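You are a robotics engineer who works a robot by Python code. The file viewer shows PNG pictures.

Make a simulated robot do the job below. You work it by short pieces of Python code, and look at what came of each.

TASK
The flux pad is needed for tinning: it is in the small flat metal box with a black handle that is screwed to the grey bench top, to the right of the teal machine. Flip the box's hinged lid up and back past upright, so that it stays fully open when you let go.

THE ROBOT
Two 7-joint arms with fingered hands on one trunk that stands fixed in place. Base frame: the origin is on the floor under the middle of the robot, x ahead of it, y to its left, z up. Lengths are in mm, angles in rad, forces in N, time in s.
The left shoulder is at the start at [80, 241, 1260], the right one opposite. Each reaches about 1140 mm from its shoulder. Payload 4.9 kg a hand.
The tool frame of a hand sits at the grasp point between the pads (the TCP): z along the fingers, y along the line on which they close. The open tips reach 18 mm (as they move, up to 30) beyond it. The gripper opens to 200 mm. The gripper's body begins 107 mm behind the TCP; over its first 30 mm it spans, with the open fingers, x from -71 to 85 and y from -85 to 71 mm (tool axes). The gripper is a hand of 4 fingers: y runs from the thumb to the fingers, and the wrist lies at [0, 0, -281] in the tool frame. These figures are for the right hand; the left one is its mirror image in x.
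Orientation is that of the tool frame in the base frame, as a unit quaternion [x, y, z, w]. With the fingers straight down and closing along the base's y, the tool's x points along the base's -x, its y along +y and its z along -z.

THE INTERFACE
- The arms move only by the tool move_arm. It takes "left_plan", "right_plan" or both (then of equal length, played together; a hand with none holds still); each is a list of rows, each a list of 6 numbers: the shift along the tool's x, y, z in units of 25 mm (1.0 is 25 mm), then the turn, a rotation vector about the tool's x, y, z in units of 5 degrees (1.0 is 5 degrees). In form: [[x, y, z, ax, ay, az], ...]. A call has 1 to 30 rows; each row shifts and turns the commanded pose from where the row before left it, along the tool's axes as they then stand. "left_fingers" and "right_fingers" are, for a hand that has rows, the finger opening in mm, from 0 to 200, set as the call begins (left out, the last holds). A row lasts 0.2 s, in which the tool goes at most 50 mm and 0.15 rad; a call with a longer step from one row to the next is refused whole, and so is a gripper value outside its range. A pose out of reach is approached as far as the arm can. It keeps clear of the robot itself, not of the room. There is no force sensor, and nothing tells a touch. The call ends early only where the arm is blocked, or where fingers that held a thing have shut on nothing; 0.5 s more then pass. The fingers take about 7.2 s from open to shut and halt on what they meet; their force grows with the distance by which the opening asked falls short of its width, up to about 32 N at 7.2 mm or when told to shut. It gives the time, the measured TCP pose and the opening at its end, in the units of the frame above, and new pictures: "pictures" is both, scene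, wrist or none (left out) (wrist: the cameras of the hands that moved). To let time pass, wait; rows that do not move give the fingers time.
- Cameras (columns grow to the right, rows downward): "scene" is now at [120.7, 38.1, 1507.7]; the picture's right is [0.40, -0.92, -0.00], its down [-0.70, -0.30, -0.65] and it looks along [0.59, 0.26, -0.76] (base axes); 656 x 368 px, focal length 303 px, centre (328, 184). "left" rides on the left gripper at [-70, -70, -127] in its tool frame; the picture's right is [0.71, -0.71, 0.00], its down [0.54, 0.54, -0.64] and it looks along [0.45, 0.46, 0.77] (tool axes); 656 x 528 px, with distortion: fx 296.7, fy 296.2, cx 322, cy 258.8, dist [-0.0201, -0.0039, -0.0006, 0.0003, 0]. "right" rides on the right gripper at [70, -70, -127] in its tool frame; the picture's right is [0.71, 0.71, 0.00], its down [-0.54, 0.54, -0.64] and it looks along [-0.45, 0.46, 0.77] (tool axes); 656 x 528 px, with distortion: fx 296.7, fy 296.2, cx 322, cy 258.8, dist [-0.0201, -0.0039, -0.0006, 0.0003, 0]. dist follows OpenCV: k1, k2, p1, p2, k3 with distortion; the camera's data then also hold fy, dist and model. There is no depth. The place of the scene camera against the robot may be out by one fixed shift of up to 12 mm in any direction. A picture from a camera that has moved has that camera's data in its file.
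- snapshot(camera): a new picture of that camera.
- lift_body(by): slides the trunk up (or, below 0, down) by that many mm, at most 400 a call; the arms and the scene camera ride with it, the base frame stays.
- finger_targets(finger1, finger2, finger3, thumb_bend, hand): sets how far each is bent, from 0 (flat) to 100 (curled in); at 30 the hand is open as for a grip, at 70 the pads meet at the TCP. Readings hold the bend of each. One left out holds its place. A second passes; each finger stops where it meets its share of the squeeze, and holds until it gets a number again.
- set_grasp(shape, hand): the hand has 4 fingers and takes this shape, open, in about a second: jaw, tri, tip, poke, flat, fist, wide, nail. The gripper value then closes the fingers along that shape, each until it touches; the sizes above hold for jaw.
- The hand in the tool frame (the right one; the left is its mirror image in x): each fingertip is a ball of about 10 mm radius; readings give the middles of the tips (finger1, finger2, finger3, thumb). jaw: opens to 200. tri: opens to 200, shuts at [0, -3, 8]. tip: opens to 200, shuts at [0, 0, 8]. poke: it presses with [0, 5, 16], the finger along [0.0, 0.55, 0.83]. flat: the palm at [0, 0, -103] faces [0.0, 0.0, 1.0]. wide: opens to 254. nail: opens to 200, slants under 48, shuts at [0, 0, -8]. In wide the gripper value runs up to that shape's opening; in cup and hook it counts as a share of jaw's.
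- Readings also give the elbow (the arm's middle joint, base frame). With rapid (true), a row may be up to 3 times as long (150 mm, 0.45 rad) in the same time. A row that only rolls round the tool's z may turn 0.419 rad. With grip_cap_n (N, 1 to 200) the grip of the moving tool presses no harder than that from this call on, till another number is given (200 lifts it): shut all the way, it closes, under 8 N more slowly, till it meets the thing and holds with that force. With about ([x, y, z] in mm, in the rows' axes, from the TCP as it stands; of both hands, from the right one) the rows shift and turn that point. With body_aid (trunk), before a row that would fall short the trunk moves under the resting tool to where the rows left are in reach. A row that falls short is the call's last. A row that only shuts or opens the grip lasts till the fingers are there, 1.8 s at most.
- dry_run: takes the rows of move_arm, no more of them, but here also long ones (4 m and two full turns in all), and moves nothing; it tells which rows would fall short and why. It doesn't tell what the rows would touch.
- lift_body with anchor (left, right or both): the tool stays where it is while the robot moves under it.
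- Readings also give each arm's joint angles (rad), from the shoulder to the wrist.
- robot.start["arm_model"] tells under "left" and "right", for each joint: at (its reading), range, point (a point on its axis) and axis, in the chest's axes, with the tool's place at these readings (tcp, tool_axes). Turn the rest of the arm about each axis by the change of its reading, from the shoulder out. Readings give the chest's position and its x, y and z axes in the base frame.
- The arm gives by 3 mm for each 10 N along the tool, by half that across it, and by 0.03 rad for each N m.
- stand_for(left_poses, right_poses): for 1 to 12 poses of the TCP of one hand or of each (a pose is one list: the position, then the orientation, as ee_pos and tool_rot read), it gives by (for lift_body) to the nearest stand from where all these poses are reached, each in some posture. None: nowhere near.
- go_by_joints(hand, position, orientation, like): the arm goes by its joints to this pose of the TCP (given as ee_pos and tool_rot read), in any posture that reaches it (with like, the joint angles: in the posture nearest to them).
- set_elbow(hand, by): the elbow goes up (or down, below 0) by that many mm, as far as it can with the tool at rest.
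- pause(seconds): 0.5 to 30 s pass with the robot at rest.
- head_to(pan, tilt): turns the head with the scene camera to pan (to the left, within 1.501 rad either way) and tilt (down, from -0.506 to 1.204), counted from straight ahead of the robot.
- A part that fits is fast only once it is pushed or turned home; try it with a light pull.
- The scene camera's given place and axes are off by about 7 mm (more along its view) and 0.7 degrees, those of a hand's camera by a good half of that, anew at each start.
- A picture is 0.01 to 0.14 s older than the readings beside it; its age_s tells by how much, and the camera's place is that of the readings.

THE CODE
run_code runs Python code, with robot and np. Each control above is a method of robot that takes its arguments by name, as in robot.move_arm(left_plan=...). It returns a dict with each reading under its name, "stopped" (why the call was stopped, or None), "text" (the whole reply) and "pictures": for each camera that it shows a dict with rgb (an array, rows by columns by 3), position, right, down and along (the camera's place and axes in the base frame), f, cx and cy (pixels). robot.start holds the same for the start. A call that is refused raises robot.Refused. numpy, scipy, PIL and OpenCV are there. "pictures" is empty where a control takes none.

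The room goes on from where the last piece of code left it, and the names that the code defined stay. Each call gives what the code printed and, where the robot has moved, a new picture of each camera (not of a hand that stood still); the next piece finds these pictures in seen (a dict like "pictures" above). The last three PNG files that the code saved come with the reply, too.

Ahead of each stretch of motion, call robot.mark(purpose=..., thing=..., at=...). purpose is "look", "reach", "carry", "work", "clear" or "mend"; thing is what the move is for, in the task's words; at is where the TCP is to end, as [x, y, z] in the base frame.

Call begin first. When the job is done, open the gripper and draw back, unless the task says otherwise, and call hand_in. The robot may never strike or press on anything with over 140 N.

Request:
begin()

```text
The code runs in /workdir/runs/start0.
t: 0.0
left_ee_pos: [322.1, 688.6, 1093.1]
left_tool_rot: [0.0, 1.0, -0.001, -0.001]
left_width: 199.8
left_shape: jaw
left_bend: [30.0, 30.0, 30.0, 30.0]
left_fingertips: [[-110.2, -0.1, 8.0], [0.4, 109.4, 8.2], [109.8, -0.5, 7.9], [-0.6, -109.0, 7.5]]
left_joint angles: [0.11, 1.669, 1.363, 2.051, -1.752, -1.71, -0.613]
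left_elbow: [515.8, 329.2, 1311.0]
right_ee_pos: [768.8, -61.5, 1077.4]
right_tool_rot: [0.0, 1.0, -0.001, 0.0]
right_width: 199.9
right_shape: jaw
right_bend: [30.0, 30.0, 30.0, 30.0]
right_fingertips: [[108.8, 0.3, 8.1], [-0.8, 108.6, 8.1], [-108.4, 0.0, 7.9], [-0.1, -109.8, 8.2]]
right_joint angles: [0.325, 1.379, -1.068, 1.396, 1.262, -2.016, -0.621]
right_elbow: [514.9, -346.7, 1195.6]
trunk travel left (down, up): [-278.0, 562.0]
chest position: [6.1, 1.8, 1259.4]
chest axes: [[1.0, 0.0002, -0.0051], [-0.0002, 1.0, -0.0013], [0.0051, 0.0013, 1.0]]
head pan, tilt: [0.41, 0.864]
at 0 s; pictures: scene, right, left
```

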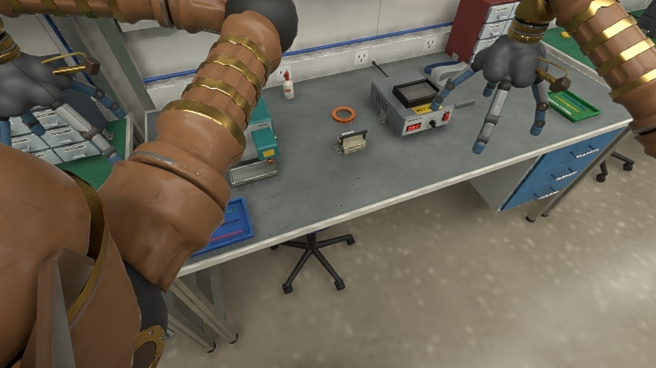

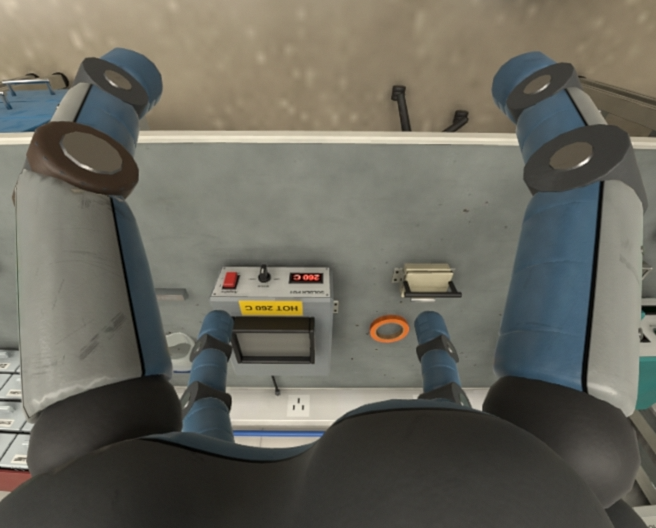

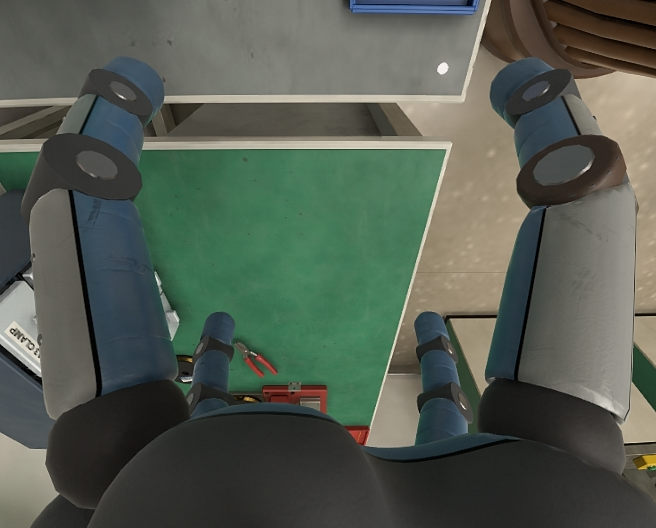

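```python
from PIL import Image
import cv2
print(robot.start.keys())
P=robot.start['pictures']
for k,v in P.items():
    print(k,{a:b for a,b in v.items() if a!='rgb'})
def crop(p,box,s,name):
    im=Image.fromarray(np.asarray(p['rgb']).astype(np.uint8)).crop(box)
    im=im.resize((im.width*s,im.height*s),Image.BICUBIC); im.save(name)
crop(P['scene'],(320,110,390,170),12,'a.png')
crop(P['right'],(380,245,480,320),10,'b.png')
print(robot.start['arm_model'])
```

```text
dict_keys(['stopped', 'text', 't', 'left_ee_pos', 'left_tool_rot', 'left_width', 'left_shape', 'left_bend', 'left_fingertips', 'left_joint angles', 'left_elbow', 'right_ee_pos', 'right_tool_rot', 'right_width', 'right_shape', 'right_bend', 'right_fingertips', 'right_joint angles', 'right_elbow', 'trunk travel left (down, up)', 'chest position', 'chest axes', 'head pan, tilt', 'pictures', 'arm_model'])
scene {'position': array([ 120.7,   38.1, 1507.7]), 'right': array([ 3.992e-01, -9.168e-01, -9.000e-04]), 'down': array([-0.7004, -0.3044, -0.6456]), 'along': array([ 0.5917,  0.2584, -0.7636]), 'f': 302.9, 'cx': 328.0, 'cy': 184.0, 'age_s': 0.109}
right {'position': array([ 699.9, -131.1, 1204.5]), 'right': array([-0.7076,  0.7066,  0.0008]), 'down': array([0.5416, 0.5416, 0.6429]), 'along': array([ 0.4539,  0.4554, -0.7659]), 'f': 296.7, 'cx': 322.0, 'cy': 258.8, 'fy': 296.2, 'dist': array([-0.0201, -0.0039, -0.0006,  0.0003,  0.    ]), 'model': 'radial', 'age_s': 0.126}
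left {'position': array([ 392.8,  617.6, 1219. ]), 'right': array([-0.7069, -0.7073,  0.0028]), 'down': array([-0.5401,  0.5424,  0.6435]), 'along': array([-0.4566,  0.4534, -0.7654]), 'f': 296.7, 'cx': 322.0, 'cy': 258.8, 'fy': 296.2, 'dist': array([-0.0201, -0.0039, -0.0006,  0.0003,  0.    ]), 'model': 'radial', 'age_s': 0.111}
{'left': {'at': [0.10961, 1.66906, 1.36345, 2.05059, -1.75161, -1.70972, -0.61191], 'range': [[-1.8675, 1.8675], [-1.15192, 2.16421], [-2.56563, 2.56563], [0.03491, 2.56563], [-2.86234, 2.86234], [-2.00713, 2.00713], [-3.00197, 3.00197]], 'point': [[73.0, 239.2, 111.1], [73.6, 239.4, 0.8], [206.2, 253.9, 14.7], [510.4, 328.1, 55.5], [469.0, 457.7, 81.0], [308.9, 685.3, 118.8], [309.6, 685.4, 48.8]], 'axis': [[-0.0051, -0.0013, 1.0], [0.1094, -0.994, -0.0007], [-0.9887, -0.1087, -0.1033], [-0.0779, -0.2164, 0.9732], [0.5701, -0.8105, -0.1346], [0.8186, 0.5743, 0.0085], [-0.0092, -0.0016, 1.0]], 'slides': [False, False, False, False, False, False, False], 'tcp': [311.5, 685.7, -161.9], 'tool_axes': [[-1.0, 0.0, -0.0092], [0.0, 1.0, 0.0016], [0.0092, 0.0016, -1.0]]}, 'right': {'at': [0.32446, 1.37916, -1.06762, 1.39539, 1.26222, -2.0162, -0.62134], 'range': [[-1.8675, 1.8675], [-1.15192, 2.16421], [-2.56563, 2.56563], [0.03491, 2.56563], [-2.86234, 2.86234], [-2.00713, 2.00713], [-3.00197, 3.00197]], 'point': [[73.0, -242.7, 110.5], [73.6, -242.5, 0.2], [198.5, -284.5, -24.7], [505.2, -349.2, -63.2], [609.3, -270.9, -16.6], [755.5, -64.9, 105.9], [756.2, -64.9, 35.9]], 'axis': [[0.0051, 0.0013, -1.0], [-0.3188, -0.9478, -0.0028], [0.9314, -0.3127, -0.186], [0.0, -0.5113, 0.8594], [0.5208, 0.7336, 0.4365], [0.8133, -0.5817, 0.0073], [0.0096, 0.0009, -1.0]], 'slides': [False, False, False, False, False, False, False], 'tcp': [758.2, -64.7, -174.8],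 'tool_axes': [[-1.0, -0.0004, -0.0096], [-0.0004, 1.0, 0.0009], [0.0096, 0.0009, -1.0]]}}
at 0 s; pictures: a.png, b.png
```

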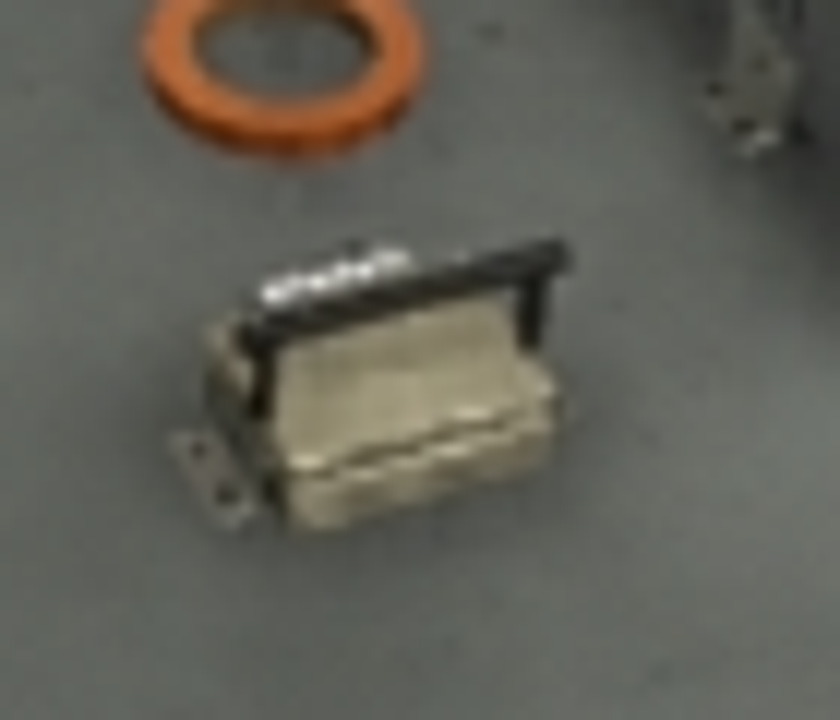

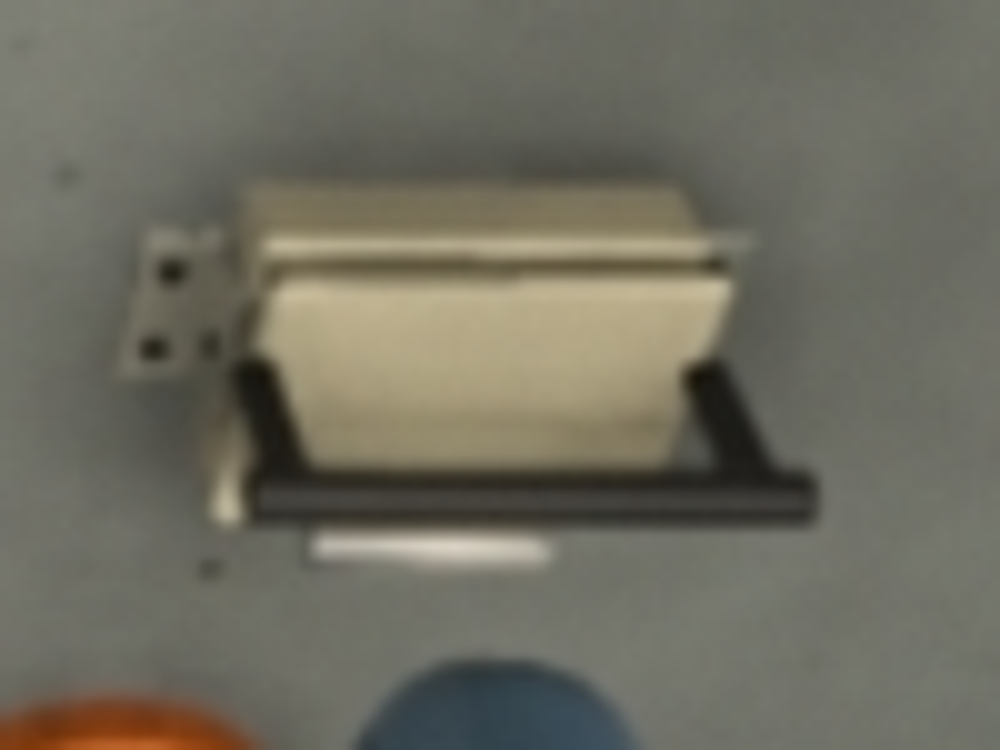

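```python
from scipy.spatial.transform import Rotation as Rot
np.set_printoptions(precision=2,suppress=True,linewidth=160)
def ray(p,u,v):
    if 'dist' in p:
        K=np.array([[p['f'],0,p['cx']],[0,p['fy'],p['cy']],[0,0,1]])
        x,y=cv2.undistortPoints(np.array([[[u,v]]],float),K,np.array(p['dist']))[0,0]
    else:
        x=(u-p['cx'])/p['f'];y=(v-p['cy'])/p['f']
    d=np.array(p['right'])*x+np.array(p['down'])*y+np.array(p['along'])
    return np.array(p['position'],float),d/np.linalg.norm(d)
def proj(p,X):
    X=np.atleast_2d(X)-np.array(p['position'])
    c=np.stack([X@p['right'],X@p['down'],X@p['along']],1)
    K=np.array([[p['f'],0,p['cx']],[0,p.get('fy',p['f']),p['cy']],[0,0,1]])
    return cv2.projectPoints(c,np.zeros(3),np.zeros(3),K,np.array(p.get('dist',np.zeros(5)),float))[0][:,0]
def tri(rs):
    A=np.zeros((3,3));b=np.zeros(3)
    for o,d in rs:
        M=np.eye(3)-np.outer(d,d);A+=M;b+=M@o
    X=np.linalg.solve(A,b)
    return X,[round(float(np.linalg.norm(np.cross(X-o,d))),1) for o,d in rs]
def onz(r,z):
    o,d=r;return o+d*(z-o[2])/d[2]
S=lambda u,v:ray(P['scene'],320+u/12-.5,110+v/12-.5)
Rr=lambda u,v:ray(P['right'],380+u/10-.5,245+v/10-.5)
pts={'bar right end':((568,255),(250,497)),'bar left end':((243,338),(818,500)),
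'post right base':((530,343),(255,370)),'post left base':((262,415),(703,373)),
'lid front right':((550,392),(275,282)),'lid front left':((288,466),(733,280)),
'base front right':((550,462),(245,188)),'base front left':((298,532),(683,187)),
'white r':((410,255),(312,548)),'white l':((262,297),(552,552))}
for k,(a,b) in pts.items(): print(k,*tri([S(*a),Rr(*b)]))
print('ring',tri([ray(P['scene'],343.5,114),ray(P['right'],389.5,329)]))
```

```text
bar right end [860.9  223.6  871.75] [6.7, 6.7]
bar left end [794.13 290.14 872.93] [6.7, 6.7]
post right base [856.08 229.37 841.99] [7.3, 7.3]
post left base [801.39 286.25 840.98] [7.1, 7.1]
lid front right [843.34 218.53 838.13] [7.7, 7.7]
lid front left [787.25 272.72 838.99] [7.6, 7.6]
base front right [841.9  215.88 815.71] [6.9, 6.9]
base front left [786.73 268.73 817.52] [7.0, 7.0]
white r [873.77 271.45 845.12] [7.4, 7.4]
white l [843.14 303.65 844.09] [6.5, 6.5]
ring (array([972.36, 346.53, 821.25]), [8.8, 8.8])
at 0 s; pictures: none, as the robot has not moved
```

```python
U=np.array([.7071,-.7071,0]);W=np.array([.7071,.7071,0]);Z=np.array([0,0,1.])
C0=np.array([827.5,257,0])
loc=lambda X:np.array([(X-C0)@U,(X-C0)@W,X[2]])
for k,(a,b) in {'pot top front left':((405,120),(331,297)),'pot base front left':((402,139),(331,266)),'crucible fl':((408,101),(314,318))}.items():
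    X,e=tri([ray(P['scene'],*a),ray(P['right'],*b)]);print(k,X,loc(X),e)
crop(P['scene'],(200,50,480,220),4,'a.png')
crop(P['right'],(556,230,656,430),5,'b.png')
def pose(r,h='left'): return np.array(r[h+'_ee_pos'],float),Rot.from_quat(r[h+'_tool_rot'])
def rows(p0,R0,poses):
    out=[]
    for p,R in poses:
        d=R0.inv().apply(p-p0)/25; a=np.degrees((R0.inv()*R).as_rotvec())/5
        out.append([float(x) for x in np.r_[d,a]]); p0,R0=p,R
    return out
Rd=Rot.from_quat([0,1,0,0])
def ori(lean,yaw): # lean>0: wrist toward the front of the box
    return Rot.from_rotvec(U*np.radians(lean))*Rot.from_rotvec(Z*np.radians(yaw))*Rd
fdir=np.array([0,.55,.83])
for l,y in [(10,0),(12,0),(0,30),(0,45),(-5,45)]:
    f=ori(l,y).apply(fdir);print(l,y,f@U,f@W,f[2],np.degrees(np.arctan2(f@W,-f[2])))
p0,R0=pose(robot.start)
pl=[(np.array([788,218,965.]),ori(12,0)),(np.array([818,248,868.]),ori(12,0)),(np.array([845,275,900.]),ori(6,15)),(np.array([885,312,890.]),ori(0,35))]
r=robot.dry_run(left_plan=rows(p0,R0,pl));print(r['text'])
```

```text
pot top front left [933.24 122.39 895.32] [169.95 -20.41 895.32] [5.7, 5.7]
pot base front left [926.22 117.79 826.96] [168.24 -28.63 826.96] [2.3, 2.3]
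crucible fl [976.74 127.8  923.58] [196.88  14.17 923.58] [17.4, 17.4]
10 0 -0.38890499999999995 0.527122009371063 -0.7498580251123421 35.105777140333615
12 0 -0.38890500000000006 0.552970072886014 -0.7310049477248132 37.10575210196227
0 30 -0.5312541096587872 0.14234910965878717 -0.83 9.731829810546596
0 45 -0.5499947254747085 -5.88267600167872e-17 -0.83 -4.060873579988972e-15
-5 45 -0.5499947254747086 -0.07233788077531382 -0.8268416599558238 -4.999904343060278
every row is in reach
left fingertips at the last pose, as now bent (base frame): [[975.0, 374.0, 883.0], [822.0, 401.0, 883.0], [795.0, 248.0, 883.0], [948.0, 221.0, 883.0]]
at 0 s; pictures: scene, a.png, b.png
```

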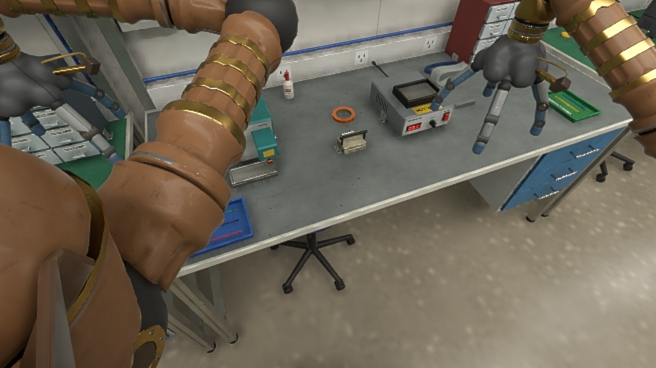

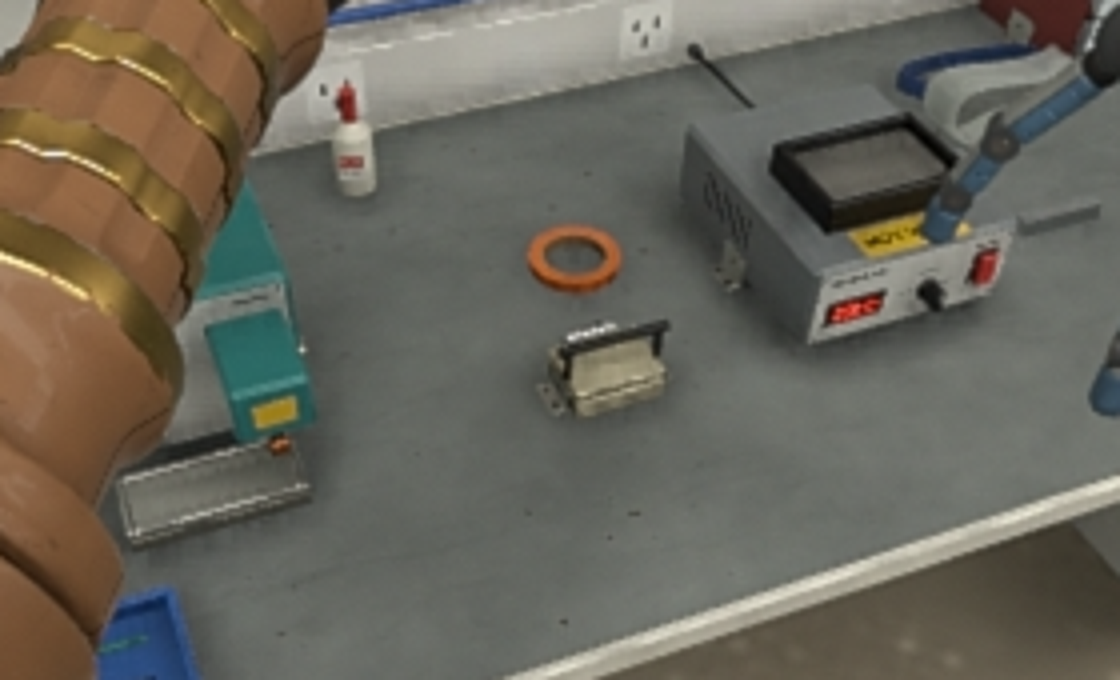

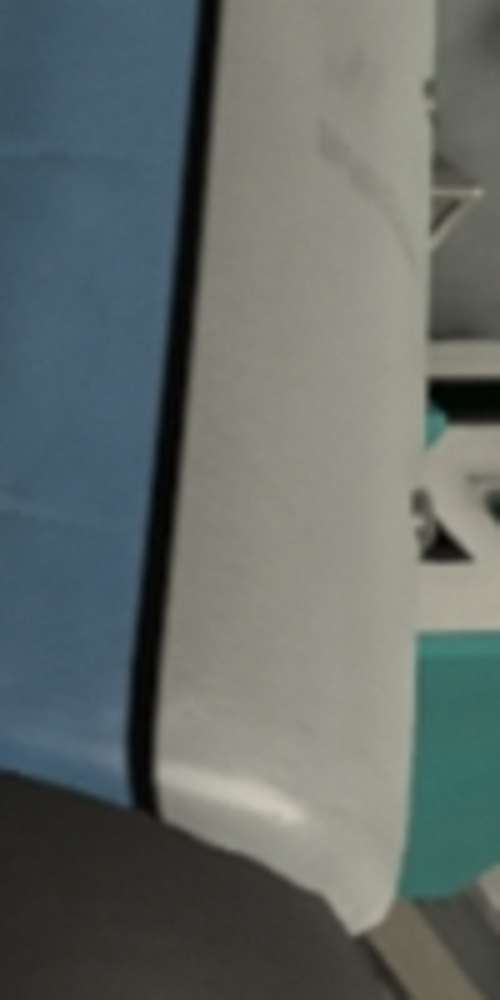

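```python
pA=np.array([778,212,985.]);RA=ori(12,0)
robot.mark(purpose='reach',thing="black handle of the box's hinged lid",at=pA.tolist())
r=robot.set_grasp(shape='poke',hand='left');print(r['left_fingertips'],r['left_bend'])
p0,R0=pose(r)
def bez(ps,t):
    ps=[np.array(p,float) for p in ps]
    while len(ps)>1: ps=[a+(b-a)*t for a,b in zip(ps,ps[1:])]
    return ps[0]
def slerp(Ra,Rb,t): return Ra*Rot.from_rotvec((Ra.inv()*Rb).as_rotvec()*t)
def curve(ctrl,Ra,Rb,n):
    ts=np.linspace(0,1,400);X=np.array([bez(ctrl,t) for t in ts]);L=np.r_[0,np.cumsum(np.linalg.norm(np.diff(X,axis=0),axis=1))];L/=L[-1]
    out=[]
    for i in range(1,n+1):
        s=i/n;s=s*s*(3-2*s);out.append((bez(ctrl,np.interp(s,L,ts)),slerp(Ra,Rb,s)))
    return out
pl=curve([p0,[720,250,1100],pA],R0,RA,22)
rw=rows(p0,R0,pl)
d=robot.dry_run(left_plan=rw);print(d['text'])
if 'every row is in reach' in d['text']:
    r=robot.move_arm(left_plan=rw,pictures='both');print(r['text']);rA=r
```

```text
[[-33.5, -0.1, -37.0], [0.0, 32.6, -35.3], [33.3, -0.5, -37.7], [0.5, 4.9, 7.0]] [75.0, 75.0, 75.0, 85.0]
every row is in reach
left fingertips at the last pose, as now bent (base frame): [[804.0, 205.0, 1027.0], [772.0, 237.0, 1025.0], [739.0, 206.0, 1017.0], [778.0, 217.0, 981.0]]
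t: 7.1
left_ee_pos: [776.5, 212.4, 985.4]
left_tool_rot: [-0.002, 0.994, 0.077, 0.073]
left_width: 0.0
left_shape: poke
left_bend: [75.0, 75.0, 75.0, 82.0]
left_fingertips: [[-35.4, 0.1, -39.1], [-0.3, 34.5, -38.1], [34.0, -0.1, -37.7], [0.5, -0.6, 7.9]]
left_joint angles: [-0.867, 1.408, 1.395, 1.623, -1.428, -1.539, 0.845]
left_elbow: [397.0, -70.1, 1194.8]
right_ee_pos: [769.3, -64.3, 1076.4]
right_tool_rot: [0.0, 1.0, 0.0, -0.001]
right_width: 199.9
right_shape: jaw
right_bend: [30.0, 30.0, 30.0, 30.0]
right_fingertips: [[108.8, 0.3, 8.1], [-0.8, 108.6, 8.1], [-108.4, 0.0, 7.9], [-0.1, -109.8, 8.2]]
right_joint angles: [0.325, 1.379, -1.068, 1.396, 1.262, -2.018, -0.62]
right_elbow: [512.5, -347.8, 1195.8]
left joints allow a turn about the tool's z of: [4.014, -2.094]
trunk travel left (down, up): [-278.0, 562.0]
chest position: [6.4, -1.2, 1259.2]
chest axes: [[1.0, 0.0, -0.0056], [0.0, 1.0, 0.001], [0.0056, -0.001, 1.0]]
head pan, tilt: [0.41, 0.864]
at 7 s; pictures: scene, left
```

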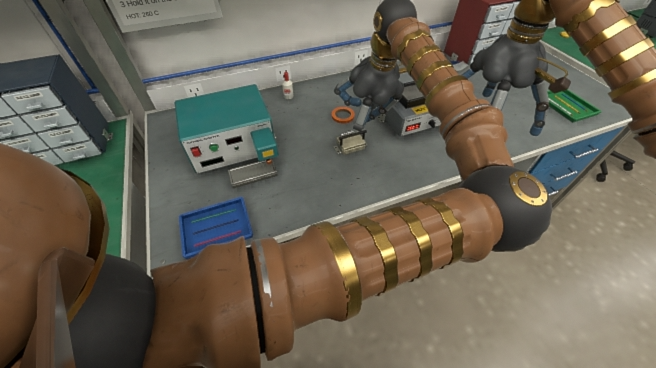

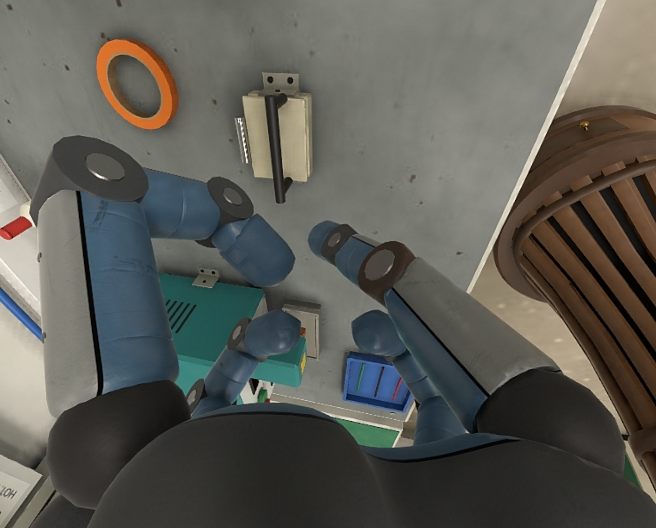

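```python
LA=seen['left'];SA=seen['scene']
s=robot.snapshot(camera='right');print(s.keys());RAp=s['pictures']['right']
print({a:b for a,b in LA.items() if a!='rgb'});print({a:b for a,b in RAp.items() if a!='rgb'})
print(s.get('left_fingertips'))
crop(LA,(220,60,340,215),7,'a.png')
crop(RAp,(380,245,480,320),10,'b.png')
crop(RAp,(0,0,656,528),2,'c.png')
```

```text
dict_keys(['stopped', 'text', 'taken', 'pictures'])
{'position': array([ 828.2,  123.1, 1107.8]), 'right': array([-0.69, -0.69, -0.21]), 'down': array([-0.64,  0.44,  0.63]), 'along': array([-0.35,  0.57, -0.75]), 'f': 296.7, 'cx': 322.0, 'cy': 258.8, 'fy': 296.2, 'dist': array([-0.02, -0.  , -0.  ,  0.  ,  0.  ]), 'model': 'radial', 'age_s': 0.117}
{'position': array([ 699.1, -133.6, 1204.3]), 'right': array([-0.71,  0.71,  0.  ]), 'down': array([0.54, 0.54, 0.64]), 'along': array([ 0.45,  0.45, -0.77]), 'f': 296.7, 'cx': 322.0, 'cy': 258.8, 'fy': 296.2, 'dist': array([-0.02, -0.  , -0.  ,  0.  ,  0.  ]), 'model': 'radial', 'age_s': 0.098}
None
at 7 s; pictures: a.png, b.png, c.png
```

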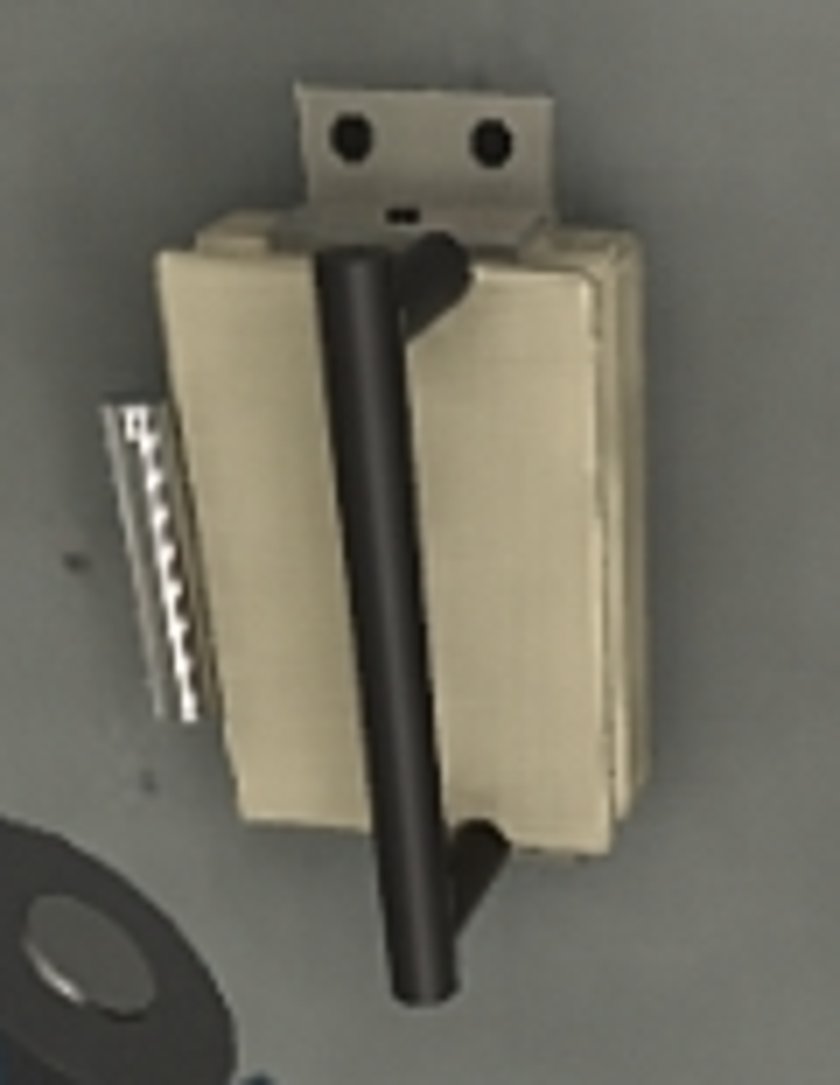

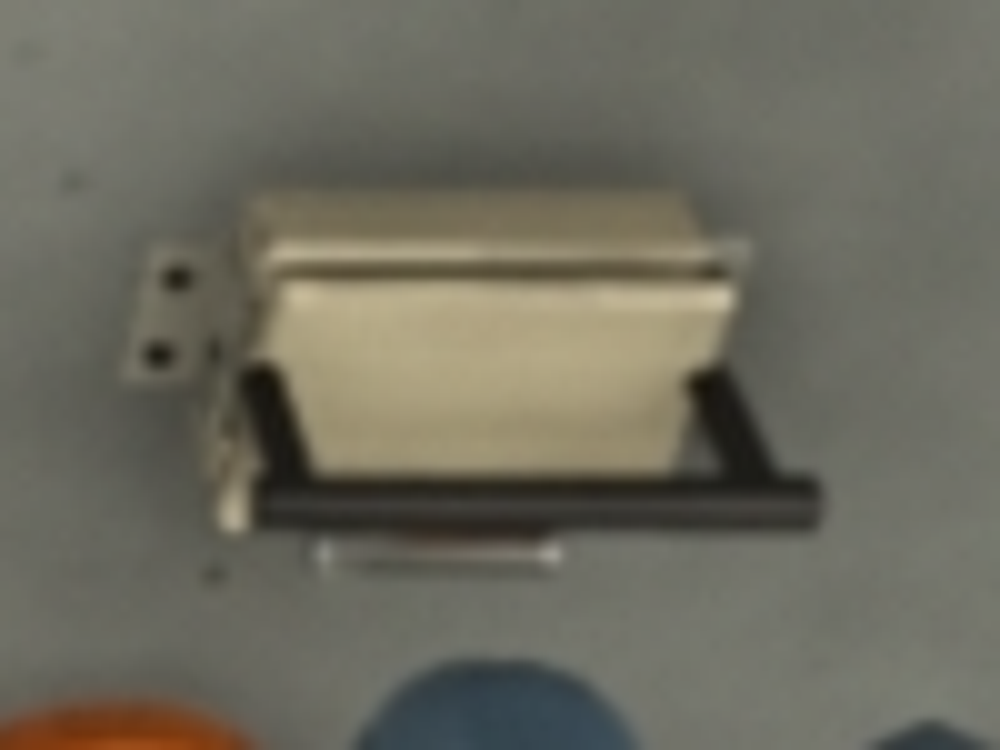

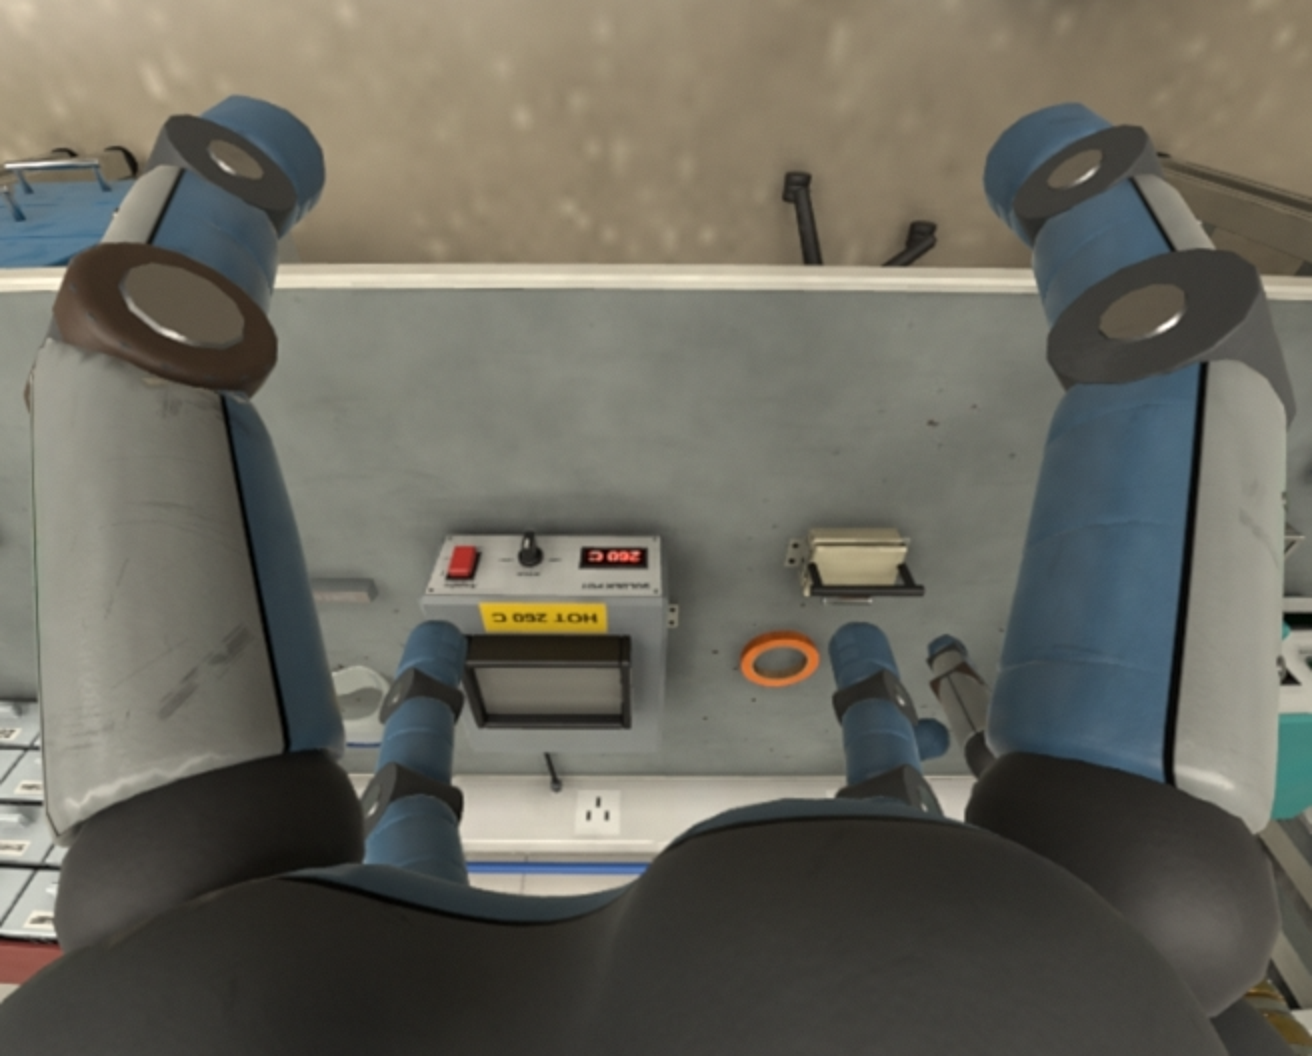

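```python
La=lambda u,v:ray(LA,220+u/7-.5,60+v/7-.5)
Ra=lambda u,v:ray(RAp,380+u/10-.5,245+v/10-.5)
pts={'bar r':((355,255),(256,505)),'bar l':((426,988),(820,505)),
'post r base':((440,265),(260,378)),'post l base':((483,843),(707,382)),
'lid fr':((595,277),(282,287)),'lid fl':((610,852),(738,287)),
'screw back':((352,137),(158,355)),'screw front':((492,143),(177,278)),
'base fr':((640,235),(250,195)),
'knuckle r':((132,405),(318,555)),'knuckle l':((185,718),(562,555)),'speck':((76,562),(214,574))}
for k,(a,b) in pts.items():
    X,e=tri([La(*a),Ra(*b)]);print(k,X,loc(X),e)
for k,a in {'lid br':(160,255),'lid bl':(243,820)}.items(): print(k,loc(onz(La(*a),840)))
p,R=pose(rA);tip=p+R.apply(rA['left_fingertips'][3]);print('tip',tip,loc(tip),proj(LA,tip),proj(RAp,tip),proj(SA,tip))
def show(pic,box,s,name,circles=[],lines=[]):
    im=Image.fromarray(np.asarray(pic['rgb']).astype(np.uint8)).crop(box)
    im=np.array(im.resize((im.width*s,im.height*s),Image.BICUBIC))
    f=lambda X:((proj(pic,X)+.5-np.array(box[:2]))*s).round().astype(np.int32)
    for c,rad in circles:
        d=c-pic['position'];d/=np.linalg.norm(d);a=np.cross(d,[0,0,1.]);a/=np.linalg.norm(a);b=np.cross(d,a)
        cv2.polylines(im,[f(np.array([c+rad*(a*np.cos(t)+b*np.sin(t)) for t in np.linspace(0,6.283,40)]))],True,(255,0,0),1)
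    for l in lines: cv2.polylines(im,[f(np.array(l))],False,(0,255,0),1)
    Image.fromarray(im).save(name)
tips=[(p+R.apply(t),10) for t in rA['left_fingertips']]
show(LA,(200,170,440,380),4,'a.png',tips)
show(RAp,(440,300,510,390),10,'b.png',tips)
show(SA,(325,85,400,160),10,'c.png',tips)
```

```text
bar r [859.16 227.63 859.14] [ 43.15   1.62 859.14] [1.0, 1.0]
bar l [791.84 294.09 860.22] [-51.45   1.01 860.22] [0.1, 0.1]
post r base [854.34 233.37 827.83] [ 35.69   2.27 827.83] [0.9, 0.9]
post l base [798.18 287.9  830.5 ] [-42.58   1.11 830.5 ] [0.4, 0.4]
lid fr [839.76 220.07 825.36] [ 34.78 -17.44 825.36] [1.0, 1.0]
lid fl [783.85 276.29 825.56] [-44.51 -17.23 825.56] [0.4, 0.4]
screw back [875.78 241.35 800.28] [ 45.2   23.08 800.28] [0.9, 0.9]
screw front [861.52 227.27 800.63] [ 45.07   3.03 800.63] [0.8, 0.8]
base fr [840.04 220.1  800.61] [ 34.96 -17.23 800.61] [1.0, 1.0]
knuckle r [872.92 278.66 829.11] [ 16.8   47.43 829.11] [0.9, 0.9]
knuckle l [840.79 309.39 830.28] [-27.64  46.44 830.28] [0.0, 0.0]
speck [878.81 286.31 830.52] [ 15.55  57.   830.52] [19.9, 19.9]
lid br [ 37.09  34.6  840.  ]
lid bl [-38.41  34.9  840.  ]
tip [777.16 213.02 977.51] [ -4.5  -66.69 977.51] [[322.48 240.7 ]] [[474.21 326.73]] [[364.04 122.41]]
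at 7 s; pictures: a.png, b.png, c.png
```

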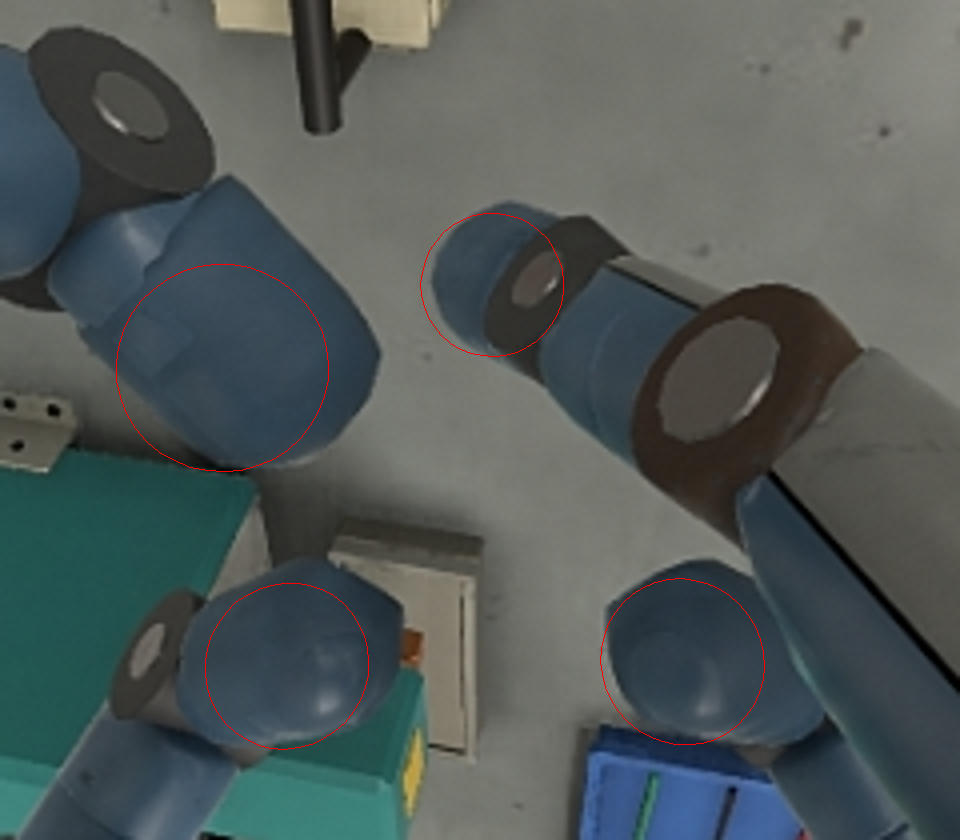

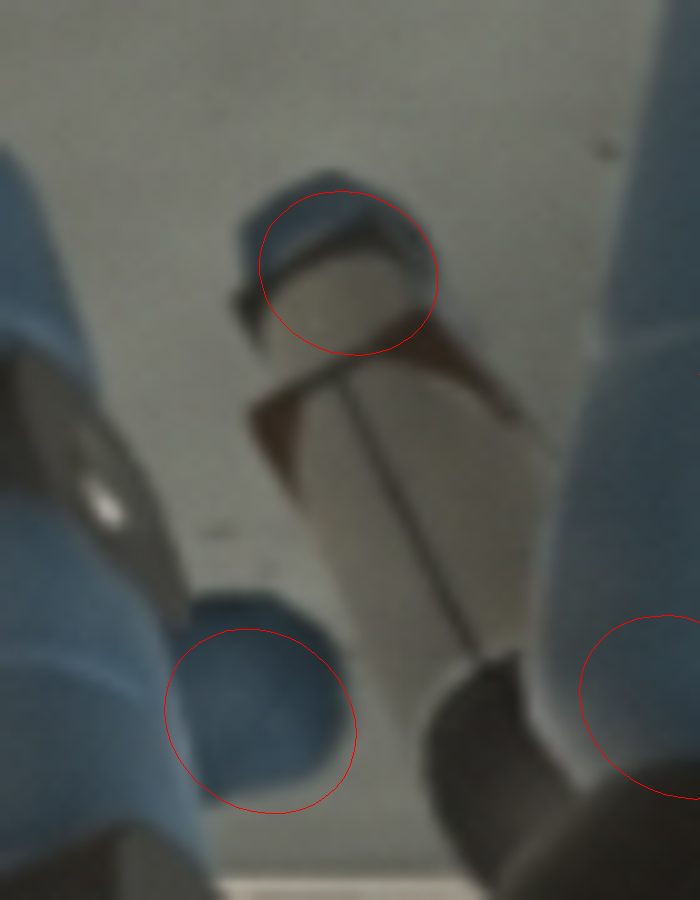

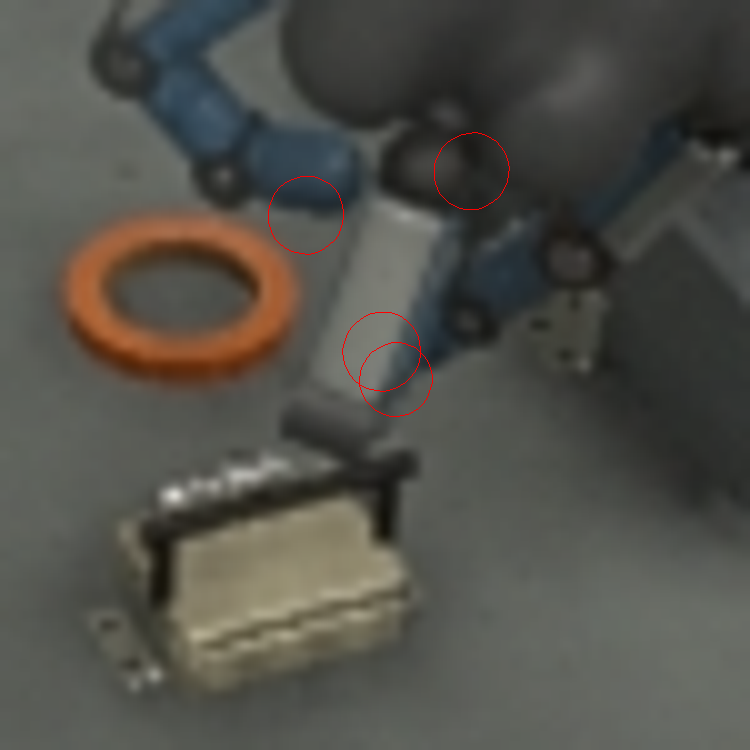

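```python
glob=lambda u,w,z:C0+U*u+W*w+Z*z
TIP=np.array([0.5,-0.6,7.9])
def tcp(ball,R): return ball-R.apply(TIP)
pB=tcp(glob(-6,-33,882),RA)
robot.mark(purpose='reach',thing="black handle of the box's hinged lid",at=pB.tolist())
pl=curve([pA,pB],RA,RA,7)
r=robot.move_arm(left_plan=rows(pA,RA,pl),pictures='both');rB=r;print(pB,r['text'])
LB=r['pictures']['left'];RBp=robot.snapshot(camera='right')['pictures']['right']
p,R=pose(r);tips=[(p+R.apply(t),10) for t in r['left_fingertips']]
lines=[[glob(43.2,1.6,859.1),glob(-51.5,1,860.2)],[glob(16.8,47.4,829.1),glob(-27.6,46.4,830.3)],[glob(34.8,-17.4,825.4),glob(-44.5,-17.2,825.6)]]
show(LB,(190,60,390,280),5,'a.png',tips,lines)
show(RBp,(380,245,480,320),10,'b.png',tips,lines)
```

```text
[799.25 237.33 889.89] t: 9.0
left_ee_pos: [796.6, 237.8, 892.4]
left_tool_rot: [-0.002, 0.994, 0.077, 0.073]
left_width: 0.0
left_shape: poke
left_bend: [75.0, 75.0, 75.0, 82.0]
left_fingertips: [[-35.4, 0.1, -39.1], [-0.3, 34.5, -38.1], [34.0, -0.1, -37.7], [0.5, -0.6, 7.9]]
left_joint angles: [-0.801, 1.309, 1.475, 1.531, -1.323, -1.44, 0.869]
left_elbow: [411.5, -40.6, 1148.1]
right_ee_pos: [769.2, -64.2, 1076.4]
right_tool_rot: [0.0, 1.0, 0.0, -0.001]
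right_width: 199.9
right_shape: jaw
right_bend: [30.0, 30.0, 30.0, 30.0]
right_fingertips: [[108.8, 0.3, 8.1], [-0.8, 108.6, 8.1], [-108.4, 0.0, 7.9], [-0.1, -109.8, 8.2]]
right_joint angles: [0.325, 1.379, -1.066, 1.398, 1.264, -2.019, -0.62]
right_elbow: [507.1, -346.5, 1194.6]
left joints allow a turn about the tool's z of: [4.189, -2.094]
trunk travel left (down, up): [-278.0, 562.0]
chest position: [7.3, -1.6, 1260.6]
chest axes: [[1.0, 0.0, -0.0057], [0.0, 1.0, 0.0009], [0.0057, -0.0009, 1.0]]
head pan, tilt: [0.41, 0.864]
at 9 s; pictures: scene, left, a.png, b.png
```

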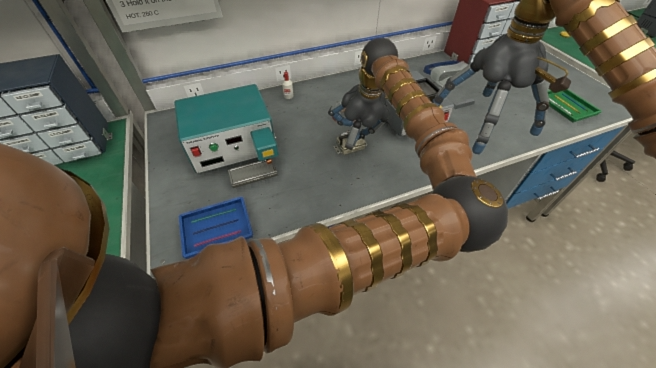

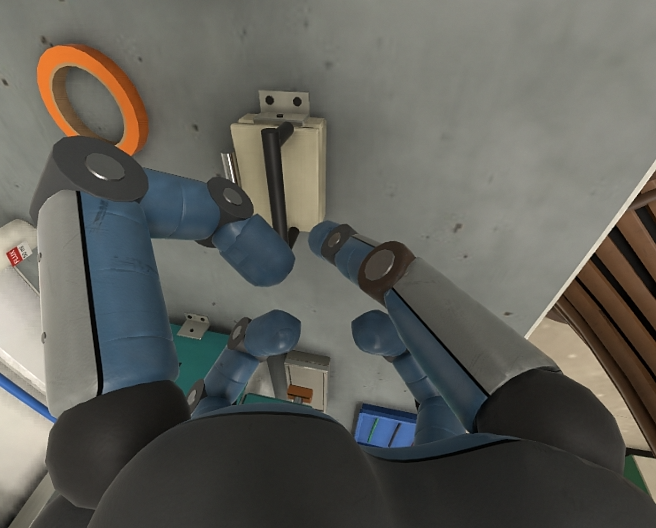

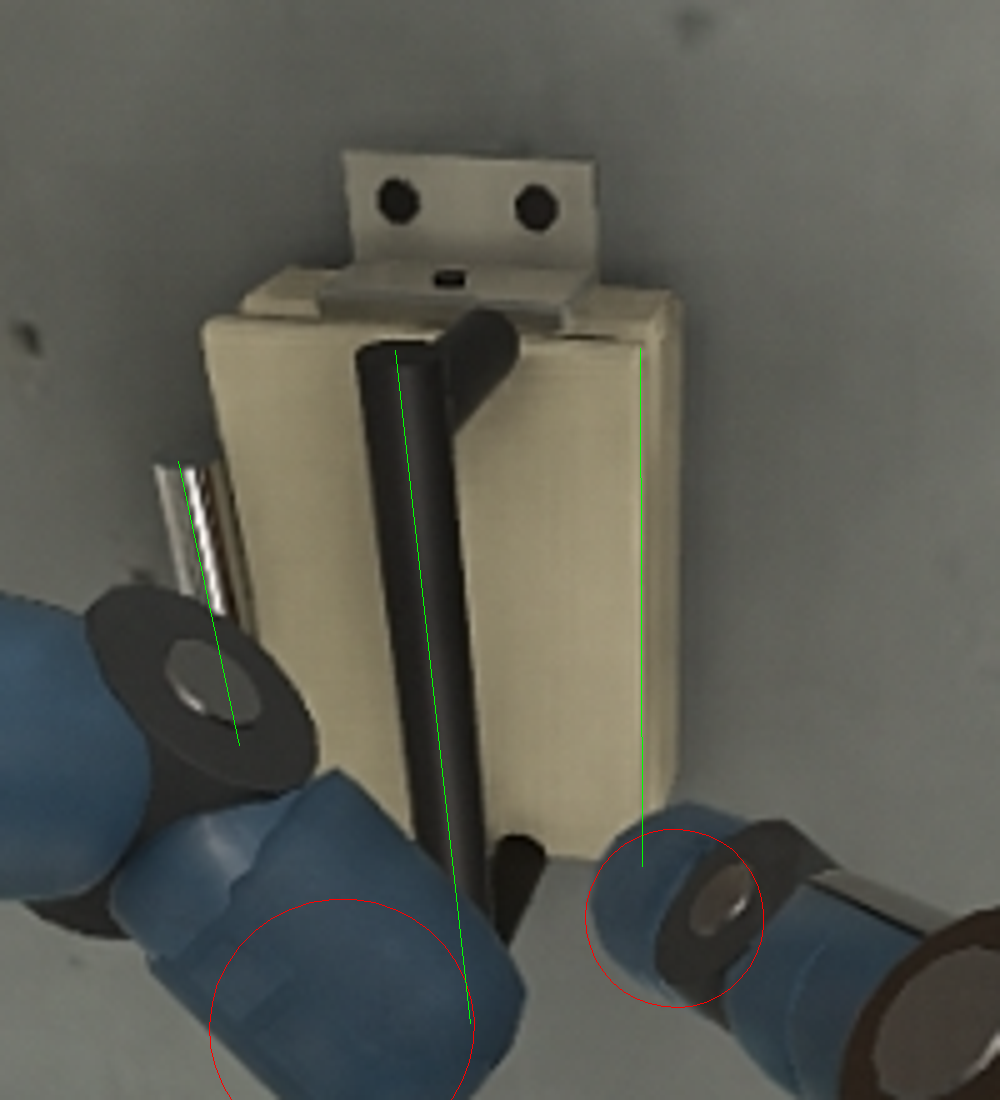

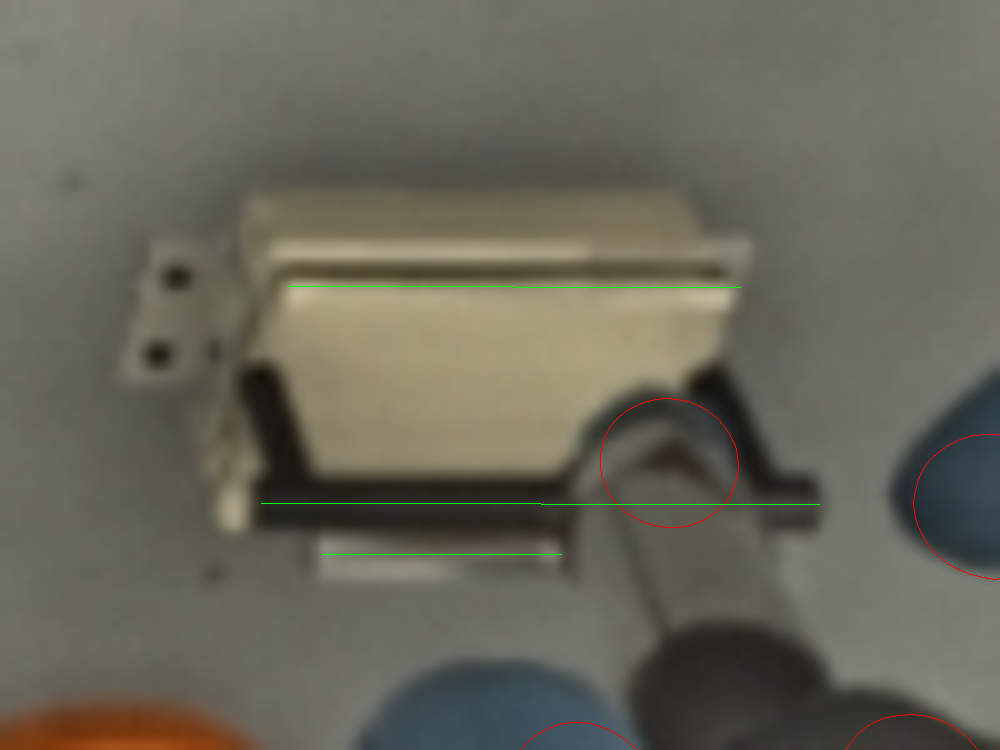

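```python
H=np.array([46.5,830.])
def lidpt(a,h,th,u=-5):
    t=np.radians(th);return glob(u,H[0]-a*np.cos(t)+h*np.sin(t),H[1]+a*np.sin(t)+h*np.cos(t))
def oriT(th):
    s=np.clip(th/95,0,1.2);return ori(12*(1-s),30*s)
def wp(th,a=56,h=20.8): R=oriT(th);return tcp(lidpt(a,h,th),R),R
def lidlines(th):
    return [[lidpt(45.2,30,th,43),lidpt(45.2,30,th,-51.5)],[lidpt(7,-3.5,th,35),lidpt(64,-3.5,th,35),lidpt(64,-3.5,th,-44),lidpt(7,-3.5,th,-44)],[lidpt(45.2,30,th,35),lidpt(45.2,-3.5,th,35)]]
p0,_=pose(rB)
pC,RC=wp(-1.5)
pl1=curve([p0,tcp(glob(-5,-24,856),RA),pC],RA,RC,6)
ths=[0,3,7,12,18,24,30,36,42,48,53,56]
pl2=[wp(t) for t in ths]
d=robot.dry_run(left_plan=rows(p0,RA,pl1+pl2+[wp(t) for t in (70,85,100,110)]));print(d['text'])
if 'every row is in reach' in d['text']:
    robot.mark(purpose='reach',thing="black handle of the box's hinged lid",at=pC.tolist())
    r=robot.move_arm(left_plan=rows(p0,RA,pl1));print(pC,r['left_ee_pos'],r['left_fingertips'][3],r['stopped'])
    if r['stopped'] is None and np.linalg.norm(pC-r['left_ee_pos'])<4 and np.linalg.norm(TIP-r['left_fingertips'][3])<3:
        robot.mark(purpose='work',thing="the box's hinged lid",at=pl2[-1][0].tolist())
        r=robot.move_arm(left_plan=rows(pose(r)[0],RC,pl2),pictures='both');print(pl2[-1][0],r['text'])
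def look(r,th):
    L=robot.snapshot(camera='left')['pictures']['left'];Rp=robot.snapshot(camera='right')['pictures']['right'];Sp=robot.snapshot(camera='scene')['pictures']['scene']
    p,R=pose(r);tips=[(p+R.apply(r['left_fingertips'][3]),10)]
    show(L,(220,90,440,310),4,'a.png',tips,lidlines(th))
    show(Rp,(380,245,480,335),9,'b.png',tips,lidlines(th))
    crop(Sp,(315,95,395,165),11,'c.png')
    return L,Rp,Sp
LD,RD,SD=look(r,56);rD=r
```

```text
every row is in reach
left fingertips at the last pose, as now bent (base frame): [[916.0, 341.0, 920.0], [868.0, 349.0, 920.0], [860.0, 302.0, 921.0], [887.0, 320.0, 874.0]]
[816.2  252.87 857.22] [817.8, 252.4, 855.2] [0.5, -0.6, 7.9] None
[846.71 283.71 895.99] t: 13.5
left_ee_pos: [847.2, 282.8, 895.9]
left_tool_rot: [-0.154, 0.987, 0.025, 0.036]
left_width: 0.0
left_shape: poke
left_bend: [75.0, 75.0, 75.0, 81.0]
left_fingertips: [[-35.4, 0.1, -39.1], [-0.3, 34.5, -38.1], [34.0, -0.1, -37.7], [0.5, -0.6, 7.9]]
left_joint angles: [-0.564, 1.393, 1.497, 1.246, -1.381, -1.489, 1.206]
left_elbow: [474.2, 38.7, 1183.3]
right_ee_pos: [769.3, -63.9, 1076.5]
right_tool_rot: [0.0, 1.0, -0.001, -0.001]
right_width: 199.9
right_shape: jaw
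right_bend: [30.0, 30.0, 30.0, 30.0]
right_fingertips: [[108.8, 0.3, 8.1], [-0.8, 108.6, 8.1], [-108.4, 0.0, 7.9], [-0.1, -109.8, 8.2]]
right_joint angles: [0.325, 1.379, -1.066, 1.398, 1.262, -2.019, -0.618]
right_elbow: [507.1, -346.5, 1194.6]
left joints allow a turn about the tool's z of: [4.363, -1.745]
trunk travel left (down, up): [-278.0, 562.0]
chest position: [7.4, -0.2, 1259.4]
chest axes: [[1.0, 0.0, -0.006], [0.0, 1.0, 0.0004], [0.006, -0.0004, 1.0]]
head pan, tilt: [0.41, 0.864]
at 13 s; pictures: scene, left, a.png, b.png, c.png
```

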